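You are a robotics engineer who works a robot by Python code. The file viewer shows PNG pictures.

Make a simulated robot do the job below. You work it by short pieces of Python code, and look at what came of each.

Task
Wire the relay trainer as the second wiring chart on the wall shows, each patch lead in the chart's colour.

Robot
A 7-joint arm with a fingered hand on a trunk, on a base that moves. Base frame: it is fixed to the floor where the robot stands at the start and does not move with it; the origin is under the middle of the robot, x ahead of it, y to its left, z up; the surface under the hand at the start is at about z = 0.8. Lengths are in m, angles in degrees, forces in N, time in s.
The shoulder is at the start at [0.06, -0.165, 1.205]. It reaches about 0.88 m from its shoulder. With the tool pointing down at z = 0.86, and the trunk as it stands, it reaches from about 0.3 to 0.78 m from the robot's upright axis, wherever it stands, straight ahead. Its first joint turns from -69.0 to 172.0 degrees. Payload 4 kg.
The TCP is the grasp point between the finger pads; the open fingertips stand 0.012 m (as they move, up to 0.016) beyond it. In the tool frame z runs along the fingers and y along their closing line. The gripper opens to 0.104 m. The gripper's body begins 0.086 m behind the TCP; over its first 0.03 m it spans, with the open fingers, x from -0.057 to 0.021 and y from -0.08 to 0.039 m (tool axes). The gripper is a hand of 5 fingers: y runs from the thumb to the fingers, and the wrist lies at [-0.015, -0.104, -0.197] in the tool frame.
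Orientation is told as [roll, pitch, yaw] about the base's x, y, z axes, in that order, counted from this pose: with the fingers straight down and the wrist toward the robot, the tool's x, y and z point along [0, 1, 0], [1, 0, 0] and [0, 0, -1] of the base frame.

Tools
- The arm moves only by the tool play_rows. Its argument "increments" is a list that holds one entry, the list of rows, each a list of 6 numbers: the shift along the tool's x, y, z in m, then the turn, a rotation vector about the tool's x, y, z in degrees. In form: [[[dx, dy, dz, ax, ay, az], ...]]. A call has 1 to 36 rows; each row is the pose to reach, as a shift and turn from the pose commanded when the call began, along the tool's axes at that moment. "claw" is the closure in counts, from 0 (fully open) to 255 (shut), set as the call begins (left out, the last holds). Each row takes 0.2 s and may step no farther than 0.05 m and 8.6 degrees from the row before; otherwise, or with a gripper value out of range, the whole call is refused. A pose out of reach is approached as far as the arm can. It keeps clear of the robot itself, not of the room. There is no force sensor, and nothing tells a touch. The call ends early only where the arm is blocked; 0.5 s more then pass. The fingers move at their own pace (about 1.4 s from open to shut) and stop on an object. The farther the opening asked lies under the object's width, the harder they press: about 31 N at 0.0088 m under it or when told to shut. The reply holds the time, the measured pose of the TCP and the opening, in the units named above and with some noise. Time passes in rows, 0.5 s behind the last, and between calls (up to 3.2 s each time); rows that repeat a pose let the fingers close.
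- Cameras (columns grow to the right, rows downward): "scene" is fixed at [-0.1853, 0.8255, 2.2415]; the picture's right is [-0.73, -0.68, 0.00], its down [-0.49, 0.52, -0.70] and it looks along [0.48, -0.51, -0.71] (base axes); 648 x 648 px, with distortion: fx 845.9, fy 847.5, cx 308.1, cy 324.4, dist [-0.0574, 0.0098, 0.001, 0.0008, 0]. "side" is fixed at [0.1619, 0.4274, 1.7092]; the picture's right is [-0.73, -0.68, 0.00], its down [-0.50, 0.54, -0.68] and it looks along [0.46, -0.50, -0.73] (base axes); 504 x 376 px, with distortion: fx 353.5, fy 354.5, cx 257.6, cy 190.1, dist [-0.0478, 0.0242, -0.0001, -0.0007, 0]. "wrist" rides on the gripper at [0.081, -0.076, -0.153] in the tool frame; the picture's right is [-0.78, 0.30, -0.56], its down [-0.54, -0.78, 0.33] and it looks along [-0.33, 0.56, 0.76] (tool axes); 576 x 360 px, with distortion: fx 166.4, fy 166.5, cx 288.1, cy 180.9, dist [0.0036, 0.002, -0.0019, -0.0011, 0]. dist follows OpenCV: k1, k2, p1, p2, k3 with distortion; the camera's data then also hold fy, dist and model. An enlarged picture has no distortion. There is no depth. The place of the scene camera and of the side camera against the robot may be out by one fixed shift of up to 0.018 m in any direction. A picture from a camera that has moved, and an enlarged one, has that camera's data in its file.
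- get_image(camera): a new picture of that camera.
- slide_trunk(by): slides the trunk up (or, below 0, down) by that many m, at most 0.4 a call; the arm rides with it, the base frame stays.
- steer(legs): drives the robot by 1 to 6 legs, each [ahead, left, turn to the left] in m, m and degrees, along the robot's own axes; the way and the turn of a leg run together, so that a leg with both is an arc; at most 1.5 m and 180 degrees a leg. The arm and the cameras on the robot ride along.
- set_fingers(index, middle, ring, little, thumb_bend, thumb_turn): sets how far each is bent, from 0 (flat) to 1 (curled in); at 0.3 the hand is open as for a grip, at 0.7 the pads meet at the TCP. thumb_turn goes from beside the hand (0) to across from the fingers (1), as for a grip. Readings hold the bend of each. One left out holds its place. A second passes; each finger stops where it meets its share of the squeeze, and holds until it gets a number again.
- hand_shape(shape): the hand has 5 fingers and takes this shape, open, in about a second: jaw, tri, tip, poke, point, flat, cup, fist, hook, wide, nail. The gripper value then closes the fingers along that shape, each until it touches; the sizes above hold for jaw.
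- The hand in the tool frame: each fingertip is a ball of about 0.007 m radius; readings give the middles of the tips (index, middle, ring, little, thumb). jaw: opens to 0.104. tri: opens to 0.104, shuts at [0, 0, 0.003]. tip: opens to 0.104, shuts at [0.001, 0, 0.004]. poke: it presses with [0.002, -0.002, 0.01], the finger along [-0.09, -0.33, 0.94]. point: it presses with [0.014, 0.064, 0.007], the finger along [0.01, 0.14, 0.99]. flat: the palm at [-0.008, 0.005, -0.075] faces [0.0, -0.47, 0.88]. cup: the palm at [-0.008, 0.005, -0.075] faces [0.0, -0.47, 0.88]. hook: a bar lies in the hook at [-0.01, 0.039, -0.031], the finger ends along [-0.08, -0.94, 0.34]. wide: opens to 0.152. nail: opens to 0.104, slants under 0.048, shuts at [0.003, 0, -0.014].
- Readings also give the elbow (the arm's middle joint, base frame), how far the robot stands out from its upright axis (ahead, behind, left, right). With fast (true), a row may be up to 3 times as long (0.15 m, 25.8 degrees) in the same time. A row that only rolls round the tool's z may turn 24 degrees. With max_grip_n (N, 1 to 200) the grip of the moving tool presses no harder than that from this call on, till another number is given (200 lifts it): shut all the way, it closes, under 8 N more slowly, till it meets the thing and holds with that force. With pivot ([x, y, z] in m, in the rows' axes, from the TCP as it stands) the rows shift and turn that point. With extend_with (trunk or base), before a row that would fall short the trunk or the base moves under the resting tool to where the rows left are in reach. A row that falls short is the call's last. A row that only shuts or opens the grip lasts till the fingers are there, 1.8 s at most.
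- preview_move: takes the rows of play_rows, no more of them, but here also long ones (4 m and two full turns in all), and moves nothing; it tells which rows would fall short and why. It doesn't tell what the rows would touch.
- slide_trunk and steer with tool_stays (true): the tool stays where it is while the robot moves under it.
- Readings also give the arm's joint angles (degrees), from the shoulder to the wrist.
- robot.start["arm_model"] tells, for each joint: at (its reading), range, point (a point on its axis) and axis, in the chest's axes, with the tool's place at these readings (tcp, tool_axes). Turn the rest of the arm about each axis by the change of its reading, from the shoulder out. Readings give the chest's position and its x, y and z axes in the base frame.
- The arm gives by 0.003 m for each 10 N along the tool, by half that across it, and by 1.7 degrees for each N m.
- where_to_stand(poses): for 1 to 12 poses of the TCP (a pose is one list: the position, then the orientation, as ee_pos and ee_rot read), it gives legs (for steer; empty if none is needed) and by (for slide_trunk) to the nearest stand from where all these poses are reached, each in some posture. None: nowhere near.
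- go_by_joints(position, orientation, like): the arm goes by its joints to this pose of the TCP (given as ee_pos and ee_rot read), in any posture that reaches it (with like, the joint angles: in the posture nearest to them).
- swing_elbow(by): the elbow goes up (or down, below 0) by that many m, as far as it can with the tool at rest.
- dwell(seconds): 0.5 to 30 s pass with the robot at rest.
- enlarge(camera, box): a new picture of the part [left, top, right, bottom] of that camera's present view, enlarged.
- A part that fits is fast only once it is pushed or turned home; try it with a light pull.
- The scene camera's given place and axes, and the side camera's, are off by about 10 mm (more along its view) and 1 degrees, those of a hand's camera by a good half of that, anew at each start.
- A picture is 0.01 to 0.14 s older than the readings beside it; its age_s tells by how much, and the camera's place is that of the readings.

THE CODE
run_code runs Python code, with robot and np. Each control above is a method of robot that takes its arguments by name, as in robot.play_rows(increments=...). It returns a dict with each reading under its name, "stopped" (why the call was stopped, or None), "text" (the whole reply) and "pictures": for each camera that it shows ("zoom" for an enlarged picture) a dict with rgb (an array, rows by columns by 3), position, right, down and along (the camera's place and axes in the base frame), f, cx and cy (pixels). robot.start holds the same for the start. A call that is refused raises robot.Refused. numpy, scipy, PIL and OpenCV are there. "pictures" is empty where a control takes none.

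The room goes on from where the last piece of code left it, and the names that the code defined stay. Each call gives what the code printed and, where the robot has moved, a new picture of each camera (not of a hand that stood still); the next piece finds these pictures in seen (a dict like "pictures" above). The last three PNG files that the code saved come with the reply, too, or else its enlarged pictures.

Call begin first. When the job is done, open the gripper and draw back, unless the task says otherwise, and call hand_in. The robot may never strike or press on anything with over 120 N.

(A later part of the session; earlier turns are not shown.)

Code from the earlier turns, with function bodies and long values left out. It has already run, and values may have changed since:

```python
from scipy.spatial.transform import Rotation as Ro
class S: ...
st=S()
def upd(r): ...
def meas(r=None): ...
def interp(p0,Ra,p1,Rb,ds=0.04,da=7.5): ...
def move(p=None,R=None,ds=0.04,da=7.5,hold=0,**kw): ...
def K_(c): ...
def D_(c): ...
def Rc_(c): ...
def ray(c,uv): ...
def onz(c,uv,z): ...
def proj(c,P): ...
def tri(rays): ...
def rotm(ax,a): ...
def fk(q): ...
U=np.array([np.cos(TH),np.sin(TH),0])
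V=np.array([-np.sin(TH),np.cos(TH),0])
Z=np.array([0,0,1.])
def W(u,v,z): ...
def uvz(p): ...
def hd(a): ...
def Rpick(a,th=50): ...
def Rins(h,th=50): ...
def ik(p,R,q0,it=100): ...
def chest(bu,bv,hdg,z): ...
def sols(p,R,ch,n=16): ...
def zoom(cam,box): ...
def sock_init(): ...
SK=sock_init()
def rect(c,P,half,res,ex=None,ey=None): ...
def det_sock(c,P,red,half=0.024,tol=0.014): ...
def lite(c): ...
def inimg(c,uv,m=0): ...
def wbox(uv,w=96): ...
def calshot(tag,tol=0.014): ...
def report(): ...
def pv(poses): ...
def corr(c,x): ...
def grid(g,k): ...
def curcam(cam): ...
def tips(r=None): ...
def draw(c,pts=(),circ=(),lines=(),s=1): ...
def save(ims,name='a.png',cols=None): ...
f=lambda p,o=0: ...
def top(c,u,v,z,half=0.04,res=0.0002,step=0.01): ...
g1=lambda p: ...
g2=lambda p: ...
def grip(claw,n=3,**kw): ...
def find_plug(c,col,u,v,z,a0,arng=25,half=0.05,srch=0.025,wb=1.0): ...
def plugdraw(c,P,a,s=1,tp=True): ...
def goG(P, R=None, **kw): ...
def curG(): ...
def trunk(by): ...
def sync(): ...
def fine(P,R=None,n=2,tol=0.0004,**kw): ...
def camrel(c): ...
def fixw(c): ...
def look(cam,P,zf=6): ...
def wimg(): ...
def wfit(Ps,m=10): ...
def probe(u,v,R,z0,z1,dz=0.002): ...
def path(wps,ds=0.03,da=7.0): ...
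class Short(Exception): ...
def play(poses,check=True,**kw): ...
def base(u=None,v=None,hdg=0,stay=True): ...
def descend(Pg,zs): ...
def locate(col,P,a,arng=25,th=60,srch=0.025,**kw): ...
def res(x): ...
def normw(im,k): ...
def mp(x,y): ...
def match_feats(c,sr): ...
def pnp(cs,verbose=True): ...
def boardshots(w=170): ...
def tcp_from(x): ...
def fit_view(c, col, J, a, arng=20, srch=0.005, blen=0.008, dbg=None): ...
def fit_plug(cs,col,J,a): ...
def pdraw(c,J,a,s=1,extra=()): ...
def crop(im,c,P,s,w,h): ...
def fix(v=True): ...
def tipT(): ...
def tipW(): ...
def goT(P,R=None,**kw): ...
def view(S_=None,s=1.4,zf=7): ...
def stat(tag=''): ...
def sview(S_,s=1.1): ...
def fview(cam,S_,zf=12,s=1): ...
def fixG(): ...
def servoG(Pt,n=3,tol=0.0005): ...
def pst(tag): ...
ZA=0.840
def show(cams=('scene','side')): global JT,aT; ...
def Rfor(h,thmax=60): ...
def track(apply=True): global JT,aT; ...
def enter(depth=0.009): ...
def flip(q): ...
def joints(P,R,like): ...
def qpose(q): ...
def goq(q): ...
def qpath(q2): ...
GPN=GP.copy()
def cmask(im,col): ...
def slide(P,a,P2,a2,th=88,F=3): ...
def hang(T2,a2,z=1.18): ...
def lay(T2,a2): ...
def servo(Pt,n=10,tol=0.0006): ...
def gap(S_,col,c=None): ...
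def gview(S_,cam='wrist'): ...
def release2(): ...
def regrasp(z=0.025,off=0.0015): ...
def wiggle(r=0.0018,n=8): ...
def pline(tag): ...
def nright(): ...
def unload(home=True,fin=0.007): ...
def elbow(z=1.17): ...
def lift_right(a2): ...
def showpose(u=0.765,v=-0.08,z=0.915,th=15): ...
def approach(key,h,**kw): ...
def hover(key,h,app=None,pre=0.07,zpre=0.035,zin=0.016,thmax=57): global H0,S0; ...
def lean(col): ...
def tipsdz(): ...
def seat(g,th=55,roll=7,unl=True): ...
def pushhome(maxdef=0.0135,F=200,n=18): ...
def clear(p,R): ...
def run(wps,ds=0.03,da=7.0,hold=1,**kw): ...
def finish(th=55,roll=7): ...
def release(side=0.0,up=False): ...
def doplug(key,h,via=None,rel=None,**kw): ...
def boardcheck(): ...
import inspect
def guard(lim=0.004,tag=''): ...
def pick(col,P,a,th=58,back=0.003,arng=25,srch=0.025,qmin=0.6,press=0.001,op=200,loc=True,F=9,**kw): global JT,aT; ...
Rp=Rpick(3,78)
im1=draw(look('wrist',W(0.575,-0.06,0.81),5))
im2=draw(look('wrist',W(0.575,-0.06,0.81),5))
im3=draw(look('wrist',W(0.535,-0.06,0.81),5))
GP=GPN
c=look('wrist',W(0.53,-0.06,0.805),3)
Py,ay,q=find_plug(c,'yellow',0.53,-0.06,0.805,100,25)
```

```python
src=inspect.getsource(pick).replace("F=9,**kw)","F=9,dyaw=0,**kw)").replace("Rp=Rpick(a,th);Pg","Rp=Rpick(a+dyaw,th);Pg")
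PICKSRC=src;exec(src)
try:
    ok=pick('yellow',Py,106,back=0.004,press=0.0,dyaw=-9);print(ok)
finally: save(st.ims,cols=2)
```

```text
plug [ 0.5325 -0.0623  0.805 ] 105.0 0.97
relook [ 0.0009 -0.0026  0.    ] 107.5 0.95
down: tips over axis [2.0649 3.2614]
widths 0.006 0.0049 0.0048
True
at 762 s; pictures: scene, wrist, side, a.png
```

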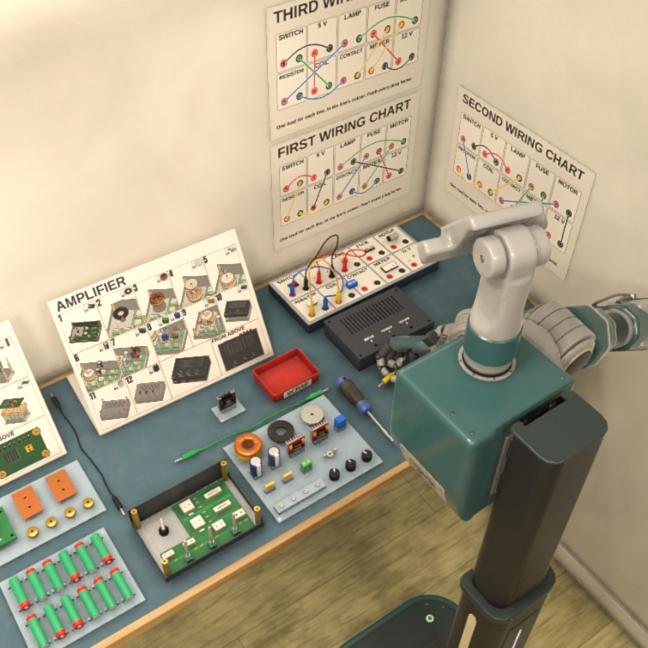

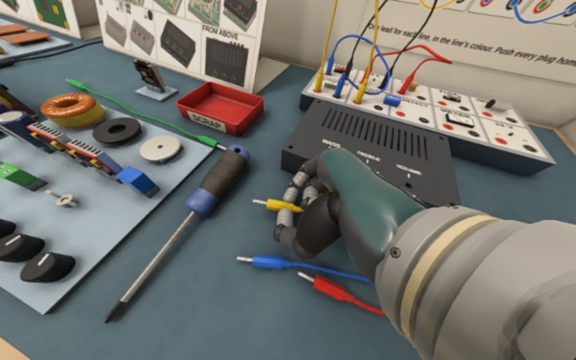

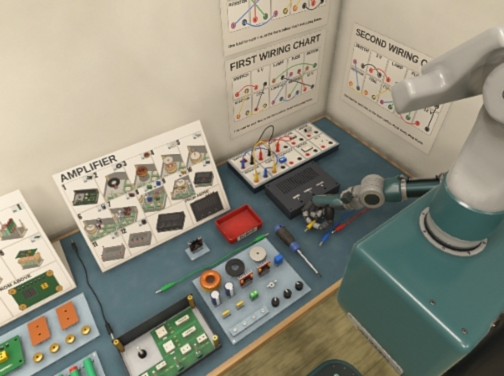

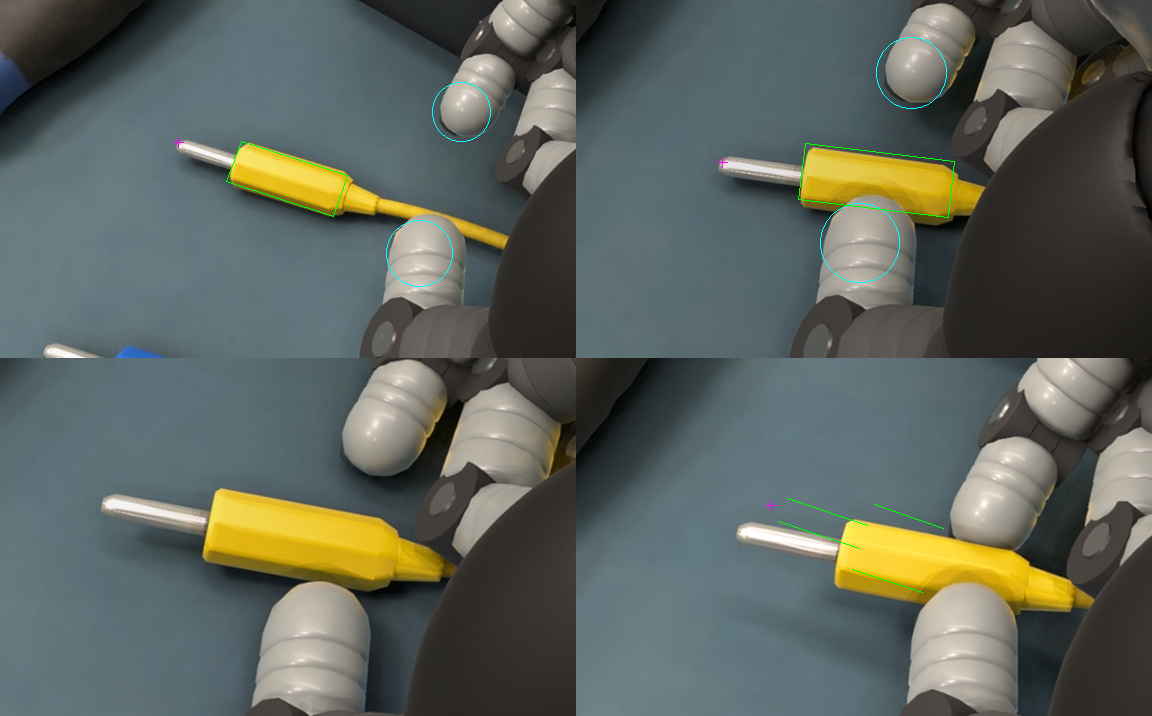

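```python
lift_right(135);base(0.18,0.10,stay=False);elbow(1.2)
T2=(0.635,-0.135)
im=hang(T2,135);report();save([im,draw(look('side',W(*T2,0.98),2))])
```

```text
base [0.1797 0.1006] 0.0 None chest z 1.2572
uvz [ 0.6006 -0.1009  1.1677] cam [ 0.5555 -0.1637  1.3402] wrist [ 0.61   -0.2575  1.3266] elbow [ 0.3547 -0.3784  1.1777] q [46.4, 68.0, -23.3, 109.1, 117.2, -84.4, 3.3] w 0.0048
at 773 s; pictures: scene, wrist, side, a.png
```

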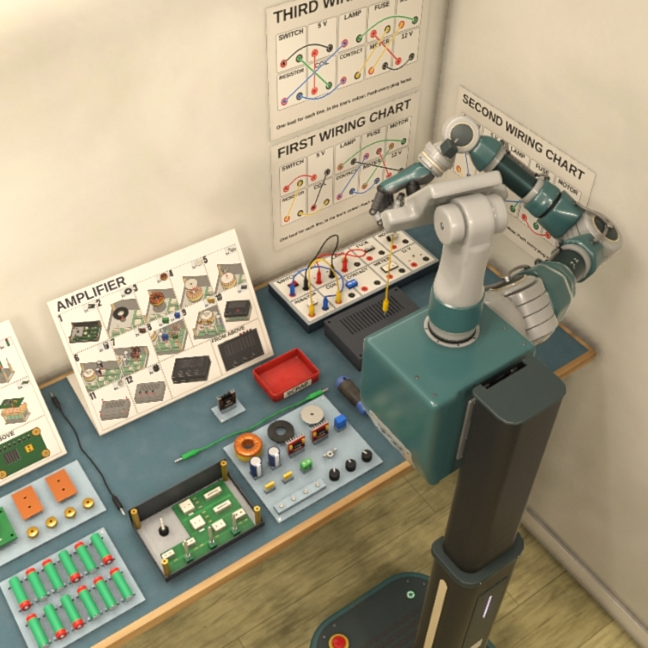

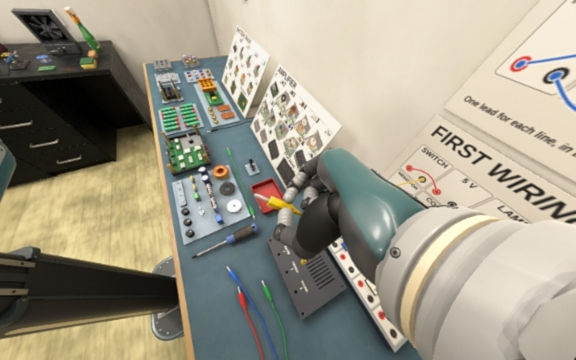

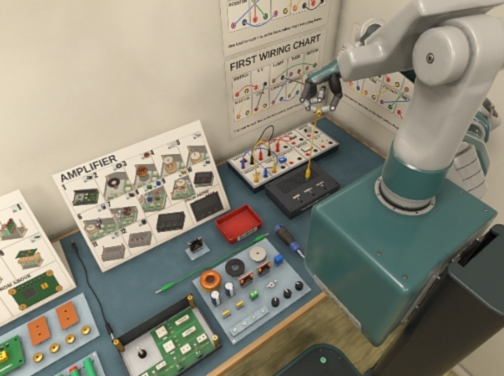

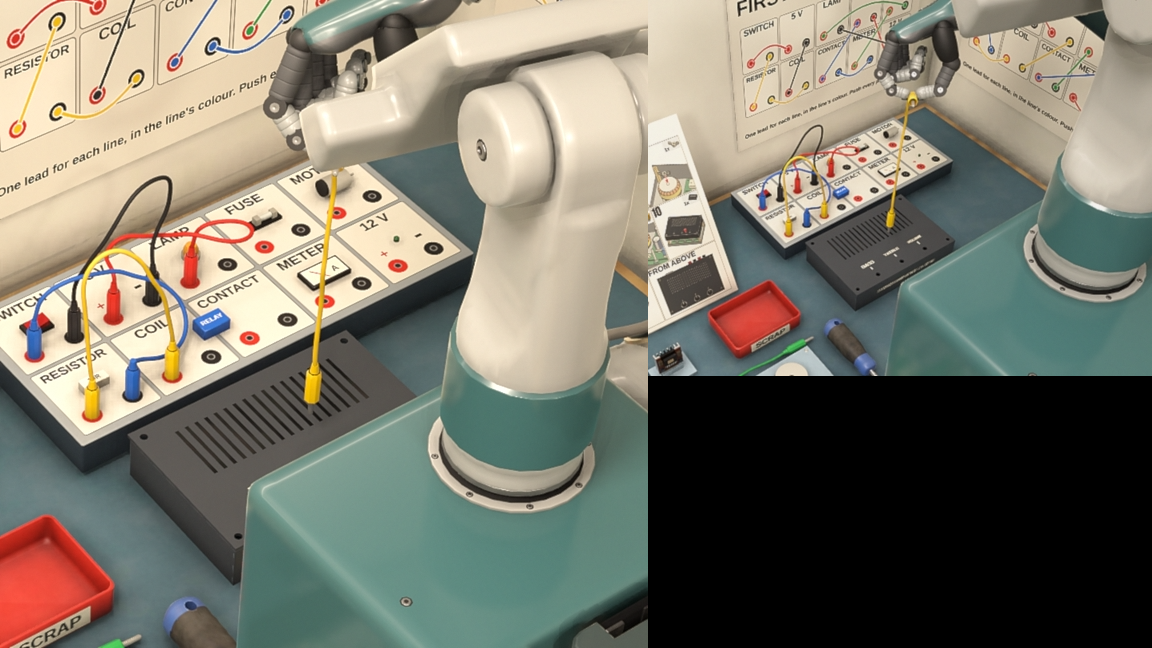

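```python
lay(T2,135);showpose(0.75,-0.20);ims=show();save(ims+[draw(look('side',W(0.74,-0.17,0.87),3.5))])
```

```text
uvz [ 0.7562 -0.2013  0.9013] cam [ 0.638  -0.2769  1.028 ] wrist [ 0.7192 -0.3049  1.0956] elbow [ 0.3984 -0.3198  1.096 ] q [39.4, 50.6, -33.7, 73.3, 94.0, -76.0, -92.0] w 0.004
pnp n 37 / 37 med 0.1 dt mm [-1.3  2.3  0.8] dr [0.18 0.28 0.02] sd mm [0.32 0.24 0.13]
fit q [1.52, 1.14, 1.24] res mm [0.14 0.43 0.51] ang res [ 0.  -0.5  0.5]
JT [ 0.0213 -0.0015 -0.0029] theta 74.2 yaw -1.1 lever 20.7 off [-1.6 -0.6  5.7] w 0.004
at 782 s; pictures: scene, wrist, side, a.png
```

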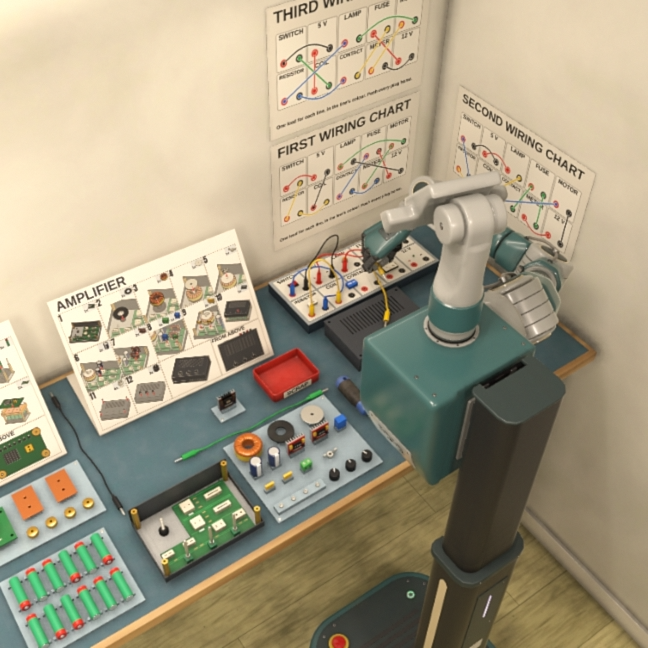

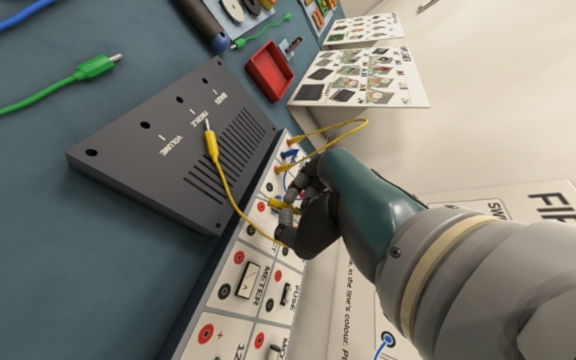

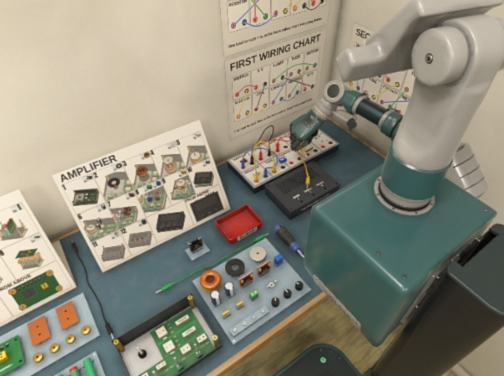

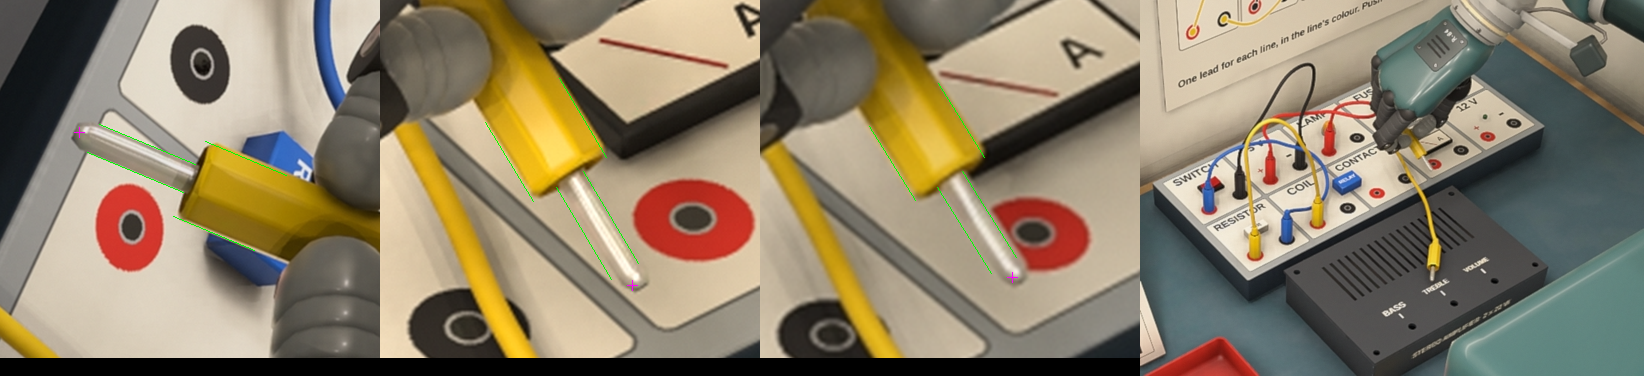

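```python
elbow(1.17)
home=doplug('B5',20,via=(0.77,-0.225,0.905),pre=0.07,zpre=0.035,thmax=58);print(home)
```

```text
uvz [ 0.8727 -0.2092  0.8739] cam [ 0.7372 -0.3407  0.8846] wrist [ 0.7608 -0.3648  0.9885] elbow [ 0.4718 -0.2609  1.0948] q [52.1, 36.9, -43.9, 27.4, 127.3, -73.6, -170.0] w 0.004
pnp n 31 / 31 med 0.17 dt mm [-3.7  2.6 -1.4] dr [ 0.16  0.3  -0.02] sd mm [0.09 0.09 0.06]
track q 1.43 pitch,yaw [ 0. -0.] ty,tn,slip mm [ 0.3 -0.4 -0.3]
pnp n 31 / 31 med 0.17 dt mm [-3.7  2.6 -1.4] dr [ 0.16  0.3  -0.02] sd mm [0.09 0.09 0.06]
 servo [[-2.5, -1.8, -3.2], [0.7, -0.3, -0.2]]
pnp n 28 / 28 med 0.16 dt mm [-3.3  2.1 -0.6] dr [0.25 0.25 0.12] sd mm [0.09 0.09 0.05]
 servo [[0.7, -0.3, -1.2], [0.5, -0.0, -0.3]]
entered: gap 8.7 G-S [-4.7 -1.1 28.8] cmd-meas [-0.  -4.2 -0.1] 0.0035
 at detent: gap 5.7 True lever 17.8 defl -0.6
 regrasp [[2.0, -1.5, 3.1], [0.5, -0.6, -0.3], [0.7, -0.1, -0.2], [-0.1, 0.0, -0.7]]
SHORT None 0.007169389166709683 1.7169746907138268 t: 808.3
ee_pos: [0.7981, -0.3891, 0.8589]
ee_rot: [-56.0, -5.6, 98.1]
grip_width: 0.0015
shape: nail
bend: [0.75, 1.0, 1.0, 1.0, 0.5, 1.0]
fingertips: [[0.0038, 0.0073, -0.0126], [-0.0092, -0.0034, - ...  short by 0.003 m and 0.0 degrees)
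joints allow a turn about the tool's z of: [20.0, 0.0]
trunk travel left (down, up): [-0.751, 0.159]
robot x, y, heading: [0.1969, 0.061, -12.0]
stands out: [0.691, 0.24, 0.24, 0.533]
chest position: [0.2002, 0.0549, 1.2554]
chest axes: [[0.9782, -0.2076, -0.0018], [0.2076, 0.9782, 0.0035], [0.0011, -0.0038, 1.0]]
Traceback (most recent call last):
  File "code86", line 16, in seat
    home=pushhome();print('home',home,'tips dz',tipsdz());ims.append(gview(S0))
  File "code86", line 29, in pushhome
    else: move(st.p-(0.003 if d[2]>-0.006 else 0.002)*Z,hold=1,check=False);wig=False
          ~~~~^^^^^^^^^^^^^^^^^^^^^^^^^^^^^^^^^^^^^^^^^^^^^^^^^^^^^^^^^^^^^
  File "code2", line 41, in move
    return play(interp(st.p,st.R,p,R,ds,da)+[(p,R)]*hold,**kw)
  File "code35", line 14, in play
    raise Short()
Short
at 808 s; pictures: scene, wrist, side, 2155_zoom.png, 2156_zoom.png, 2157_zoom.png
```

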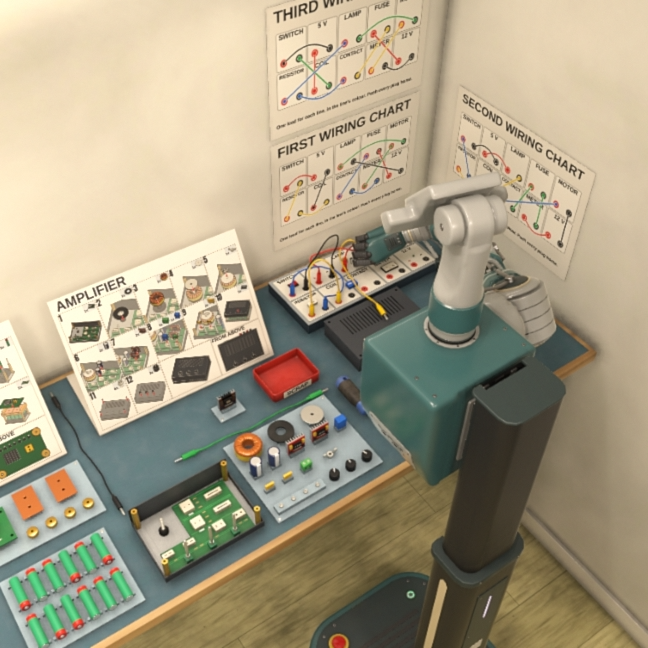

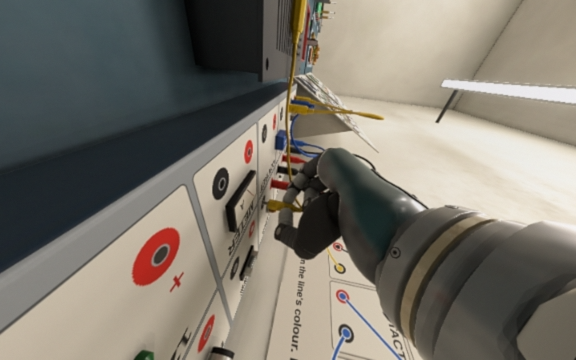

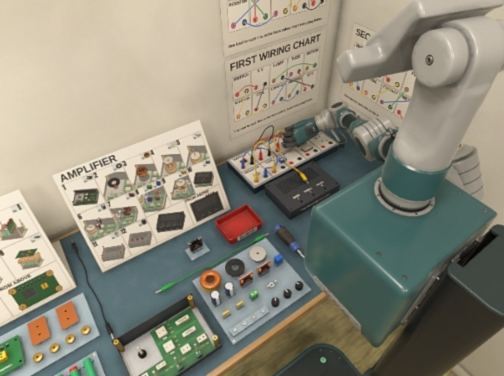

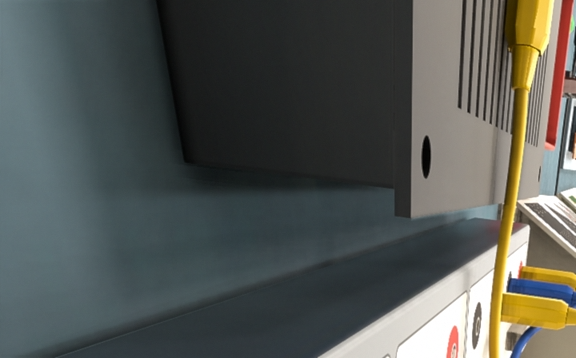

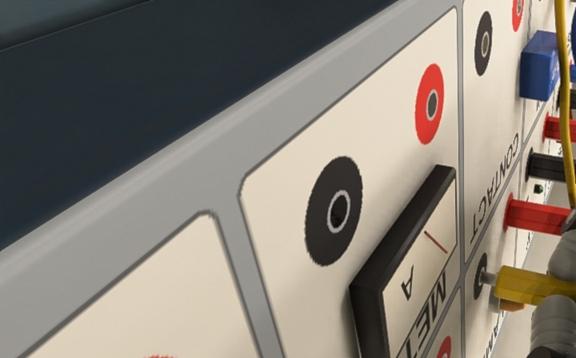

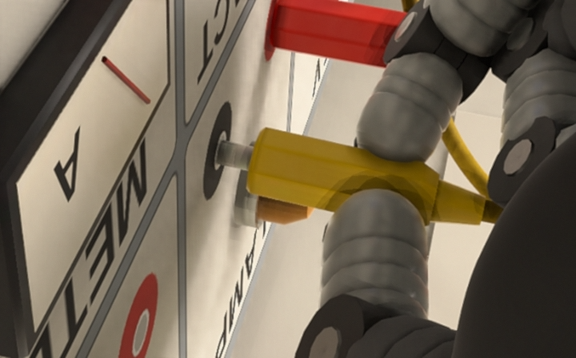

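```python
print(st.last['text'][330:700])
move(st.p+0.005*Z,hold=1,check=False);grip(210,4,check=False) if 'check' in inspect.signature(grip).parameters else grip(210,4)
sync();pline('open');report()
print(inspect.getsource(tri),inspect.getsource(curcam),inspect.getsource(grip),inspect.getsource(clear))
```

```text
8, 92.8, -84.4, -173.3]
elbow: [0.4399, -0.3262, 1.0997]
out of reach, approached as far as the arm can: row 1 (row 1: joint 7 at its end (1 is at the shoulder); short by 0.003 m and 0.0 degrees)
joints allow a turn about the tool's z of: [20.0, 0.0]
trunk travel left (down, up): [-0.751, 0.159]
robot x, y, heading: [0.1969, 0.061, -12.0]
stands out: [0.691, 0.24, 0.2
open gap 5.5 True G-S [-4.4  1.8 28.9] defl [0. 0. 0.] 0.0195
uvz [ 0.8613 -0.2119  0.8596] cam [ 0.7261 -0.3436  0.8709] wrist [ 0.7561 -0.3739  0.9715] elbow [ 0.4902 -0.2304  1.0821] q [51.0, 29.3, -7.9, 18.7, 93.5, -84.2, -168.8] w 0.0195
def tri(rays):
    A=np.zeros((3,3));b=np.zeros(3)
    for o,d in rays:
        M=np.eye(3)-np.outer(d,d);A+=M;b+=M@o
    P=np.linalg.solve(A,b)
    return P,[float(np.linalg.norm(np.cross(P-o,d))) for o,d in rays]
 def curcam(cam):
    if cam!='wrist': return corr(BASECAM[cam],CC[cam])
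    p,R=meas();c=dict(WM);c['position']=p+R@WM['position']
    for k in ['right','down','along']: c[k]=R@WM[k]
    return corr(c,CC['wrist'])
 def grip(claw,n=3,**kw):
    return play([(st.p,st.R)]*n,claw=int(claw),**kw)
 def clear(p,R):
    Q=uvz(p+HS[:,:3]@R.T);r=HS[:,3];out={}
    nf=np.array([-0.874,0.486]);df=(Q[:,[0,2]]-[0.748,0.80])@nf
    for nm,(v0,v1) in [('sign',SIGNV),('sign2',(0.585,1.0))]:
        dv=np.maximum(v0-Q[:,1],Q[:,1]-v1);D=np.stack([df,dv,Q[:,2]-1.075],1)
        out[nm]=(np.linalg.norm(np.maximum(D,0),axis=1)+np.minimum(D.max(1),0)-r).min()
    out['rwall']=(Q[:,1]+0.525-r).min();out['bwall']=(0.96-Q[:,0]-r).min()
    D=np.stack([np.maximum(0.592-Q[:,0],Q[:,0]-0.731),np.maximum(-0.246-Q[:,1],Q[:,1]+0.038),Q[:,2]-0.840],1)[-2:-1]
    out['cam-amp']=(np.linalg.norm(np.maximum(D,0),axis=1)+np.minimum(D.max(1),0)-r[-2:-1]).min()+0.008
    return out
at 811 s; pictures: scene, wrist, side, 2164_zoom.png, 2165_zoom.png, 2166_zoom.png
```

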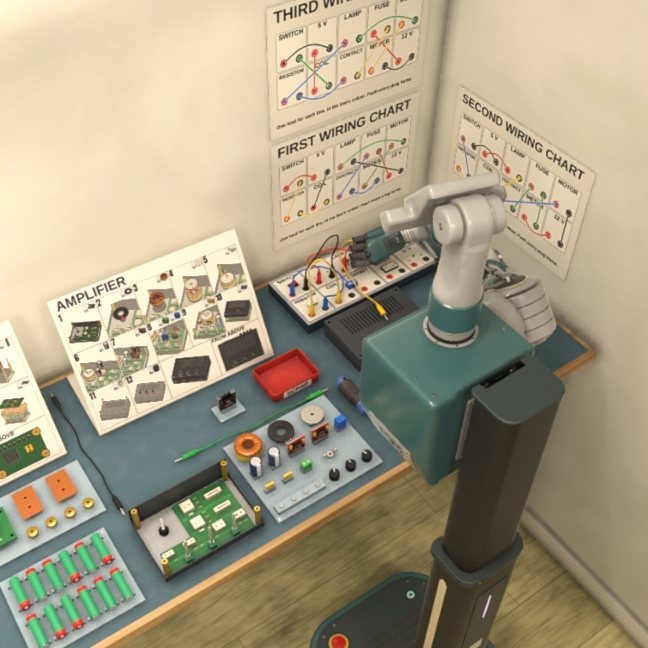

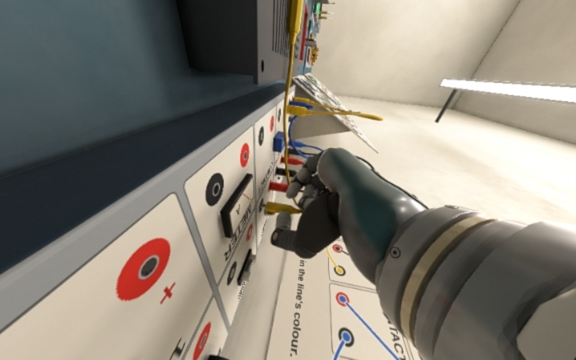

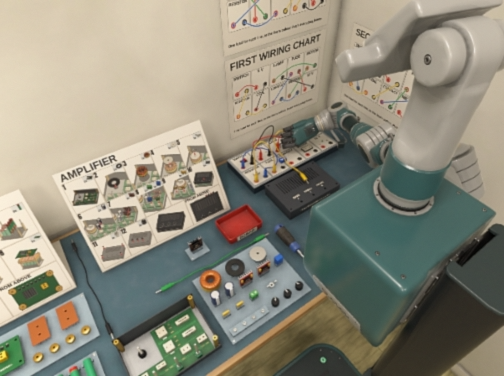

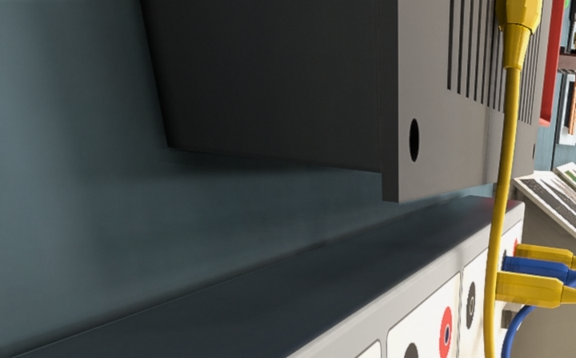

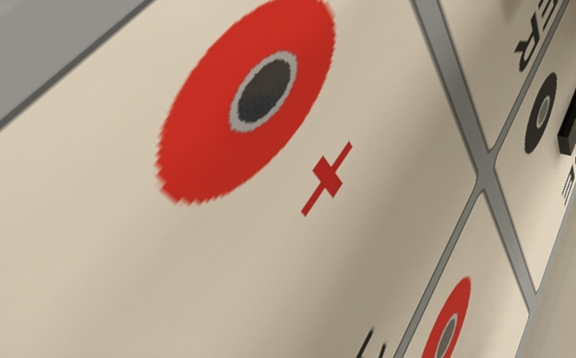

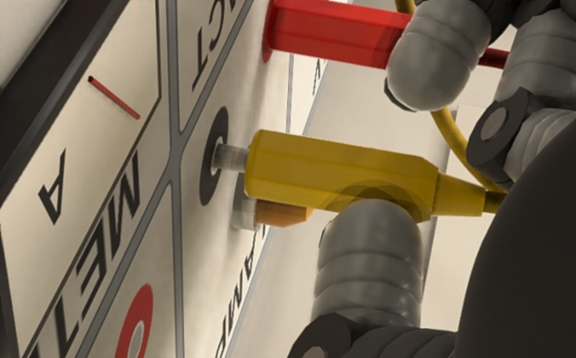

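```python
from scipy.optimize import least_squares
AM=robot.start['arm_model'];AX=np.array(AM['axis'],float);AX/=np.linalg.norm(AX,axis=1)[:,None];PT=np.array(AM['point']);AT=np.array(AM['at']);RG=np.array(AM['range'])
TA=np.array(AM['tool_axes']).T
def fkc(q):
    R=np.eye(3);t=np.zeros(3);pts=[]
    for i in range(7):
        pts.append(R@PT[i]+t)
        Ri=Ro.from_rotvec(np.radians(q[i]-AT[i])*AX[i]).as_matrix();t=R@(PT[i]-Ri@PT[i])+t;R=R@Ri
    return R@np.array(AM['tcp'])+t,R@TA,np.array(pts)
def chestT(u,v,hdg,z):
    return W(u,v,z)+np.array([0.002,-0.004,0]),Ro.from_euler('z',hdg-12,degrees=True).as_matrix()
def iks(p,R,u,v,hdg,z,ez,q0):
    c,Rc=chestT(u,v,hdg,z)
    def f(q):
        pp,RR,pts=fkc(q);return np.r_[(c+Rc@pp-p)*100,Ro.from_matrix((Rc@RR).T@R).as_rotvec()*30,((c+Rc@pts[3])[2]-ez)*3]
    s=least_squares(f,q0);pp,RR,pts=fkc(s.x)
    return s.x.round(0),uvz(c+Rc@pts[3]).round(2),round(float(np.linalg.norm(s.fun[:6])),2)
q=st.last['joint angles'];pp,RR,pts=fkc(q);c=np.array(st.last['chest position']);Rc=np.array(st.last['chest axes']).T
print(c+Rc@pp-meas()[0],c+Rc@pts[3],st.last['elbow'])
def sockpose(k,h,th=55,roll=7):
    R=Ro.from_rotvec(np.radians(roll)*hd(h)).as_matrix()@Rins(h,th);return SK[k]+0.02*Z-R@GP,R
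q0=[35,50,-45,70,120,-50,-160]
for B in [(0.18,0.10,0,1.255),(0.23,0.10,0,1.255),(0.23,0.10,0,1.33),(0.23,0.10,0,1.2),(0.23,0.05,0,1.28),(0.20,0.05,15,1.28)]:
    print(B)
    for ez in [1.08,1.15,1.22]: print('   ',ez,*iks(*sockpose('B5',20),*B,ez,q0))
def ray(c,px):
    d=np.array(c['along'])+(px[0]-c['cx'])/c['f']*np.array(c['right'])+(px[1]-c['cy'])/c['f']*np.array(c['down']);return np.array(c['position']),d/np.linalg.norm(d)
for a_,b_ in [((432,483),(373,346)),((362,405),(310,262)),((365,338),(312,206)),((430,391),(378,283))]:
    P_,e=tri([ray(curcam('scene'),a_),ray(curcam('side'),b_)]);print(uvz(P_),np.round(e,3))
```

```text
[0.0006 0.0036 0.001 ] [ 0.4312 -0.326   1.0825] [0.4316, -0.3273, 1.0821]
(0.18, 0.1, 0, 1.255)
    1.08 [  57.   29.  -34.    7.  118.  -82. -175.] [ 0.5  -0.22  1.11] 1.3
    1.15 [  58.   30.  -53.    7.  136.  -81. -175.] [ 0.5  -0.22  1.11] 1.3
    1.22 [  58.   30.  -50.    7.  133.  -82. -175.] [ 0.5  -0.22  1.11] 1.3
(0.23, 0.1, 0, 1.255)
    1.08 [  44.   43.  -47.   36.  136.  -73. -167.] [ 0.48 -0.29  1.08] 0.0
    1.15 [  67.   45. -118.   36.  197.  -69. -186.] [ 0.52 -0.29  1.15] 0.0
    1.22 [  78.   33. -173.   36.  248.  -80. -198.] [ 0.57 -0.25  1.18] 0.01
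(0.23, 0.1, 0, 1.33)
    1.08 [  48.   29.  -31.    7.  120.  -81. -182.] [ 0.53 -0.22  1.14] 1.33
    1.15 [  51.   31.  -74.    7.  161.  -80. -184.] [ 0.53 -0.22  1.14] 1.33
    1.22 [  49.   30.  -43.    7.  131.  -81. -183.] [ 0.53 -0.22  1.14] 1.33
(0.23, 0.1, 0, 1.2)
    1.08 [  54.   54.  -71.   50.  156.  -65. -166.] [ 0.47 -0.33  1.08] 0.0
    1.15 [  80.   51. -129.   50.  200.  -65. -185.] [ 0.51 -0.32  1.15] 0.0
    1.22 [  91.   34. -180.   50.  249.  -79. -200.] [ 0.57 -0.25  1.19] 0.01
(0.23, 0.05, 0, 1.28)
    1.08 [  38.   40.  -41.   43.  131.  -67. -165.] [ 0.47 -0.32  1.08] 0.0
    1.15 [  59.   45. -100.   43.  183.  -60. -183.] [ 0.51 -0.34  1.15] 0.0
    1.22 [  79.   29. -174.   43.  253.  -75. -203.] [ 0.58 -0.28  1.2 ] 0.0
(0.2, 0.05, 15, 1.28)
    1.08 [  24.   49.  -20.   42.  130.  -70. -166.] [ 0.47 -0.31  1.08] 0.0
    1.15 [  46.   59.  -84.   42.  182.  -63. -183.] [ 0.51 -0.33  1.15] 0.0
    1.22 [  75.   46. -169.   42.  251.  -76. -203.] [ 0.58 -0.27  1.2 ] 0.0
[0.1422 0.1833 1.1021] [0.003 0.003]
[0.2967 0.198  1.1555] [0.005 0.005]
[0.3067 0.1991 1.3006] [0. 0.]
[0.1703 0.1995 1.2986] [0.013 0.013]
at 811 s; pictures: none, as the robot has not moved
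```

```python
for B in [(0.28,0.10,0,1.25),(0.28,0.06,0,1.2),(0.26,0.10,0,1.18)]:
    print(B)
    for k,h in [('B5',20),('B6',20),('F5',20),('F3',20),('B8',-25),('B9',-30),('F9',-50),('B7',-72),('F8',-76)]:
        for ez in [1.05,1.12]: print('   ',k,ez,*iks(*sockpose(k,h),*B,ez,q0))
```

```text
(0.28, 0.1, 0, 1.25)
    B5 1.05 [  27.   48.  -27.   56.  126.  -71. -160.] [ 0.46 -0.31  1.05] 0.0
    B5 1.12 [  46.   58.  -73.   56.  162.  -61. -174.] [ 0.49 -0.34  1.12] 0.0
    B6 1.05 [  29.   46.  -21.   47.  121.  -79. -163.] [ 0.48 -0.3   1.05] 0.0
    B6 1.12 [  48.   57.  -75.   47.  164.  -69. -176.] [ 0.5  -0.34  1.12] 0.0
    F5 1.05 [   5.   54.  -13.   75.  128.  -66. -158.] [ 0.38 -0.34  1.05] 0.0
    F5 1.12 [  20.   67.  -48.   75.  155.  -56. -173.] [ 0.4  -0.37  1.12] 0.0
    F3 1.05 [   5.   54.  -21.   87.  127.  -53. -153.] [ 0.38 -0.34  1.05] 0.0
    F3 1.12 [  24.   67.  -56.   87.  155.  -43. -170.] [ 0.41 -0.37  1.12] 0.0
    B8 1.05 [   3.   54.  -12.   75.  124.  -25. -138.] [ 0.37 -0.34  1.05] 0.0
    B8 1.12 [  18.   67.  -46.   75.  182.  -18. -178.] [ 0.4  -0.37  1.12] 0.0
    B9 1.05 [   4.   54.   -9.   72.  124.  -25. -137.] [ 0.37 -0.34  1.05] 0.0
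    B9 1.12 [  18.   68.  -44.   72.  185.  -17. -179.] [ 0.4  -0.37  1.12] 0.0
    F9 1.05 [ -21.   52.    5.   95.  197.   10. -204.] [ 0.29 -0.33  1.05] 0.0
    F9 1.12 [ -19.   68.  -13.   95.  134.   16. -125.] [ 0.32 -0.38  1.12] 0.0
    B7 1.05 [  17.   53.  -41.   94.  160.   52. -151.] [ 0.42 -0.33  1.05] 0.0
    B7 1.12 [  42.   61.  -78.   94.  164.   57. -131.] [ 0.47 -0.35  1.12] 0.0
    F8 1.05 [  -6.   55.  -21.  104.  156.   53. -151.] [ 0.34 -0.34  1.05] 0.0
    F8 1.12 [  15.   69.  -54.  104.  158.   60. -131.] [ 0.39 -0.38  1.12] 0.0
(0.28, 0.06, 0, 1.2)
    B5 1.05 [  33.   59.  -45.   72.  140.  -57. -155.] [ 0.46 -0.39  1.05] 0.0
    B5 1.12 [  61.   64.  -91.   72.  171.  -50. -173.] [ 0.49 -0.4   1.12] 0.0
    B6 1.05 [  33.   58.  -42.   65.  140.  -64. -158.] [ 0.46 -0.39  1.05] 0.0
    B6 1.12 [  61.   64.  -91.   65.  171.  -57. -174.] [ 0.49 -0.4   1.12] 0.0
    F5 1.05 [   6.   64.  -22.   89.  137.  -54. -154.] [ 0.38 -0.41  1.05] 0.0
    F5 1.12 [  35.   75.  -66.   89.  163.  -46. -171.] [ 0.41 -0.43  1.12] 0.0
    F3 1.05 [  12.   64.  -35.   98.  134.  -41. -148.] [ 0.39 -0.41  1.05] 0.0
    F3 1.12 [  46.   72.  -80.   98.  165.  -32. -171.] [ 0.43 -0.42  1.12] 0.0
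    B8 1.05 [   4.   64.  -20.   89.  119.  -14. -120.] [ 0.37 -0.41  1.05] 0.0
    B8 1.12 [  32.   76.  -63.   89.  215.   -9. -203.] [ 0.4  -0.43  1.12] 0.0
    B9 1.05 [   2.   64.  -17.   86.  118.  -13. -118.] [ 0.37 -0.41  1.05] 0.0
    B9 1.12 [  28.   76.  -58.   86.  220.   -9. -206.] [ 0.4  -0.43  1.12] 0.0
    F9 1.05 [ 155.  118. -178.  108.  173.   21. -171.] [ 0.29 -0.41  1.05] 0.0
    F9 1.12 [ -21.   77.  -14.  108.  148.   26. -132.] [ 0.33 -0.44  1.12] 0.0
    B7 1.05 [  34.   59.  -61.  103.  168.   64. -146.] [ 0.45 -0.39  1.05] 0.0
    B7 1.12 [  64.   62. -100.  103.  172.   67. -129.] [ 0.5  -0.39  1.12] 0.0
    F8 1.05 [-173.  115.  142.  114.  163.   66. -145.] [ 0.38 -0.41  1.05] 0.0
    F8 1.12 [  46.   73.  -86.  114.  166.   71. -128.] [ 0.43 -0.42  1.12] 0.0
(0.26, 0.1, 0, 1.18)
    B5 1.05 [  42.   59.  -53.   62.  145.  -63. -158.] [ 0.46 -0.35  1.05] 0.0
    B5 1.12 [  71.   62. -103.   62.  177.  -59. -175.] [ 0.49 -0.36  1.12] 0.0
    B6 1.05 [  44.   58.  -51.   54.  144.  -71. -161.] [ 0.46 -0.34  1.05] 0.0
    B6 1.12 [  72.   61. -107.   54.  181.  -66. -177.] [ 0.49 -0.35  1.12] 0.0
    F5 1.05 [  15.   67.  -29.   81.  142.  -59. -156.] [ 0.37 -0.37  1.05] 0.0
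    F5 1.12 [  52.   76.  -82.   81.  168.  -53. -173.] [ 0.41 -0.39  1.12] 0.0
    F3 1.05 [  19.   67.  -37.   93.  140.  -46. -151.] [ 0.38 -0.37  1.05] 0.0
    F3 1.12 [  57.   74.  -88.   93.  168.  -40. -171.] [ 0.42 -0.39  1.12] 0.0
    B8 1.05 [  13.   67.  -27.   81.  134.  -18. -132.] [ 0.37 -0.38  1.05] 0.0
    B8 1.12 [  50.   76.  -80.   81.  381.   15. -364.] [ 0.4  -0.39  1.12] 0.0
    B9 1.05 [  12.   67.  -25.   78.  134.  -18. -131.] [ 0.37 -0.38  1.05] 0.0
    B9 1.12 [  48.   77.  -78.   78.  205.  -15. -186.] [ 0.4  -0.39  1.12] 0.0
    F9 1.05 [ -23.   66.    3.  102.  184.   16. -177.] [ 0.29 -0.38  1.05] 0.0
    F9 1.12 [ -19.   81.  -14.  102.  148.   20. -128.] [ 0.32 -0.4   1.12] 0.0
    B7 1.05 [  37.   62.  -61.   99.  172.   58. -147.] [ 0.43 -0.36  1.05] 0.0
    B7 1.12 [-111.  115.   77.   99.  175.   60. -130.] [ 0.47 -0.36  1.12] 0.0
    F8 1.05 [-173.  112.  146.  110.  168.   60. -147.] [ 0.36 -0.38  1.05] 0.0
    F8 1.12 [  51.   76.  -87.  110.  170.   63. -130.] [ 0.4  -0.39  1.12] 0.0
at 811 s; pictures: none, as the robot has not moved
```

```python
move(st.p-0.002*hd(110),hold=1,check=False);grip(200,2)
p0=meas()[0];base(0.255,0.10,stay=True);print(uvz(meas()[0]-p0)*1000);report()
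if st.last['elbow'][2]>1.09: elbow(1.05);report()
g,d=pline('moved')
home,ims=seat(g,unl=False);report();save(ims)
```

```text
base [0.2578 0.1006] 0.0 None chest z 1.2549
[-1.2385 -1.3878  1.3   ]
uvz [ 0.8596 -0.2149  0.861 ] cam [ 0.7242 -0.3464  0.8724] wrist [ 0.754  -0.3766  0.9731] elbow [ 0.4532 -0.255   1.0088] q [24.9, 33.7, 2.7, 56.6, 96.2, -83.4, -153.1] w 0.022
moved gap 5.5 True G-S [-5.9 -0.3 31.2] defl [0. 0. 0.] 0.022
 regrasp [[0.5, 1.2, -2.0], [0.5, 1.0, -0.9], [-0.3, -1.4, 0.1], [-0.3, -0.3, 0.1]]
 push gap/Gz/defl 5.6/27.4/0.4 5.5/27.4/-3.4 5.5/26.9/-6.4 5.3/26.2/-7.5 5.1/25.3/-8.2 4.1/24.1/-9.9 3.9/22.9/-9.3 -1.1/18.4/-7.2 G-S [-3.4 -2.6 18.4] w 0.0023
home True tips dz 2.2
uvz [ 0.8632 -0.2138  0.8474] cam [ 0.7284 -0.3457  0.8597] wrist [ 0.7605 -0.3775  0.9592] elbow [ 0.4678 -0.2514  1.0132] q [27.3, 32.8, 1.9, 51.3, 95.7, -84.2, -155.3] w 0.0211
at 828 s; pictures: scene, wrist, side, a.png
```

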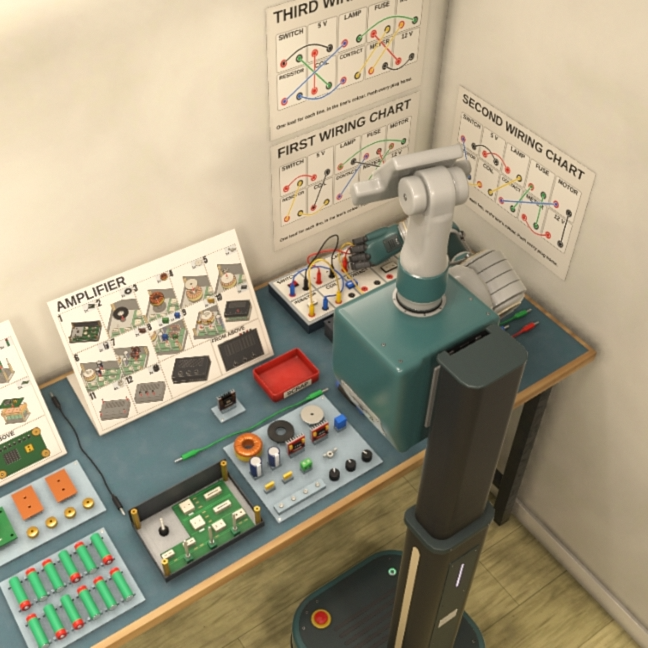

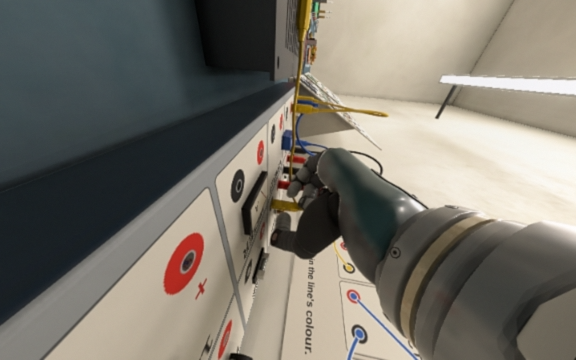

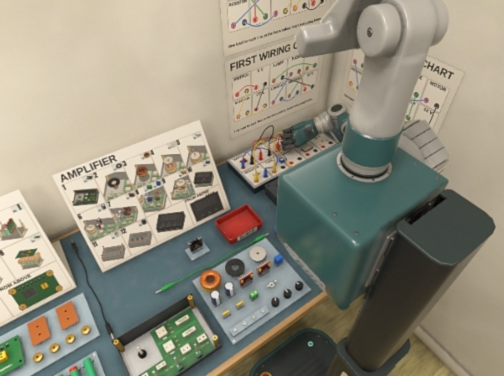

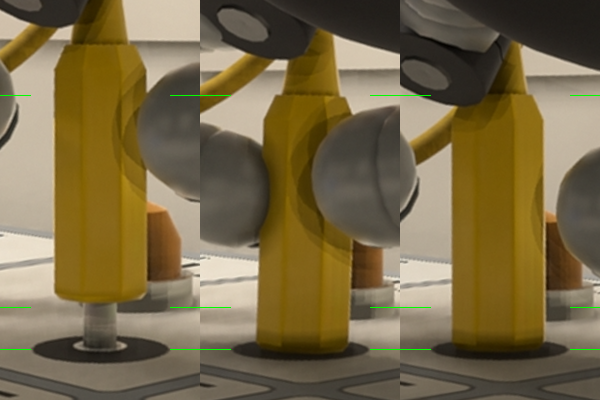

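```python
release();report()
run([(W(0.75,-0.22,0.94),Rpick(170,65))]);base(0.19,0.10,stay=True);elbow(1.17)
run([(W(0.70,-0.19,0.95),Rpick(130,70))],hold=2);report()
c=wimg()
save([top(c,0.68,-0.16,0.845,(0.12,0.08),0.0004,0.02),draw(look('side',W(0.76,-0.16,0.86),4))])
```

```text
uvz [ 0.7662 -0.231   0.9035] cam [ 0.6388 -0.357   0.9638] wrist [ 0.6879 -0.3688  1.0607] elbow [ 0.3734 -0.3047  1.0208] q [8.6, 44.2, 7.5, 85.7, 94.0, -85.7, -129.9] w 0.0207
base [0.1853 0.0986] 0.2 None chest z 1.2552
uvz [ 0.6973 -0.1871  0.9366] cam [ 0.6234 -0.2176  1.1079] wrist [ 0.6694 -0.3163  1.1165] elbow [ 0.347  -0.3391  1.0782] q [24.9, 54.3, -17.6, 87.5, 91.3, -75.5, -26.7] w 0.0207
at 837 s; pictures: scene, wrist, side, a.png
```

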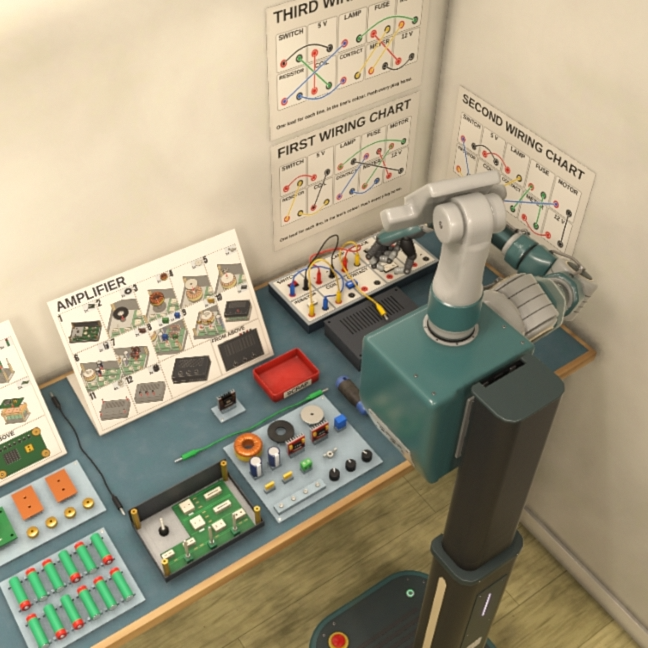

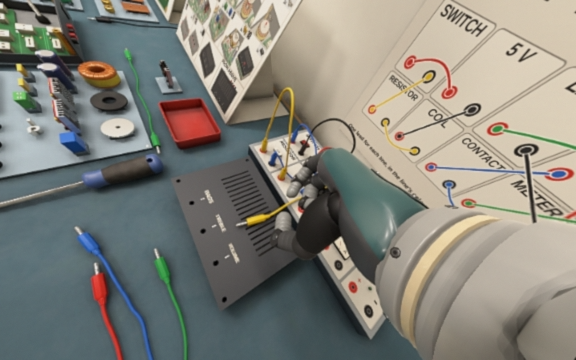

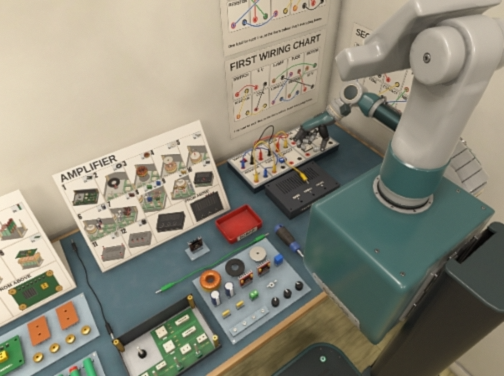

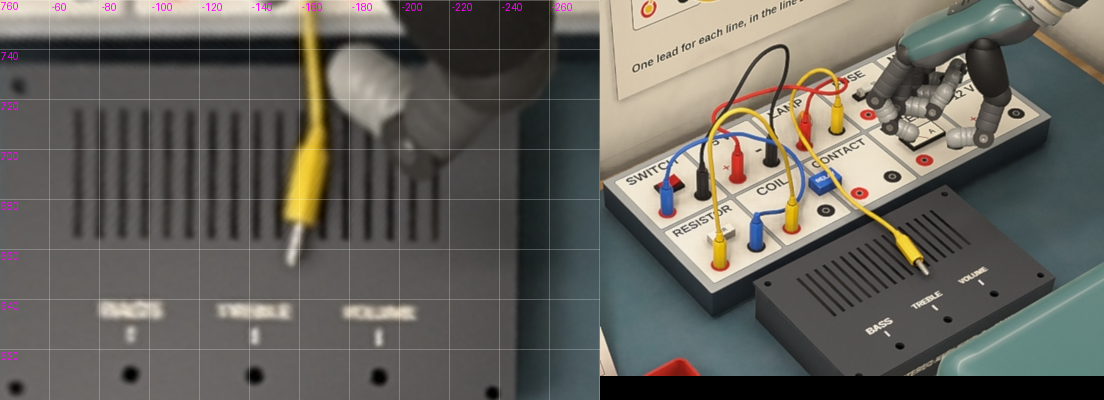

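```python
try:
    ok=pick('yellow',W(0.684,-0.162,ZA+0.005),158,back=0.004,press=0.0,dyaw=-10,op=192);print(ok)
finally: save(st.ims,cols=2)
```

```text
plug [ 0.6844 -0.1619  0.845 ] 168.0 0.8
relook [-0.0001  0.0011  0.    ] 169.0 0.87
down: tips over axis [3.5366 4.8682]
widths 0.0092 0.0074 0.0072
True
at 847 s; pictures: scene, wrist, side, a.png
```

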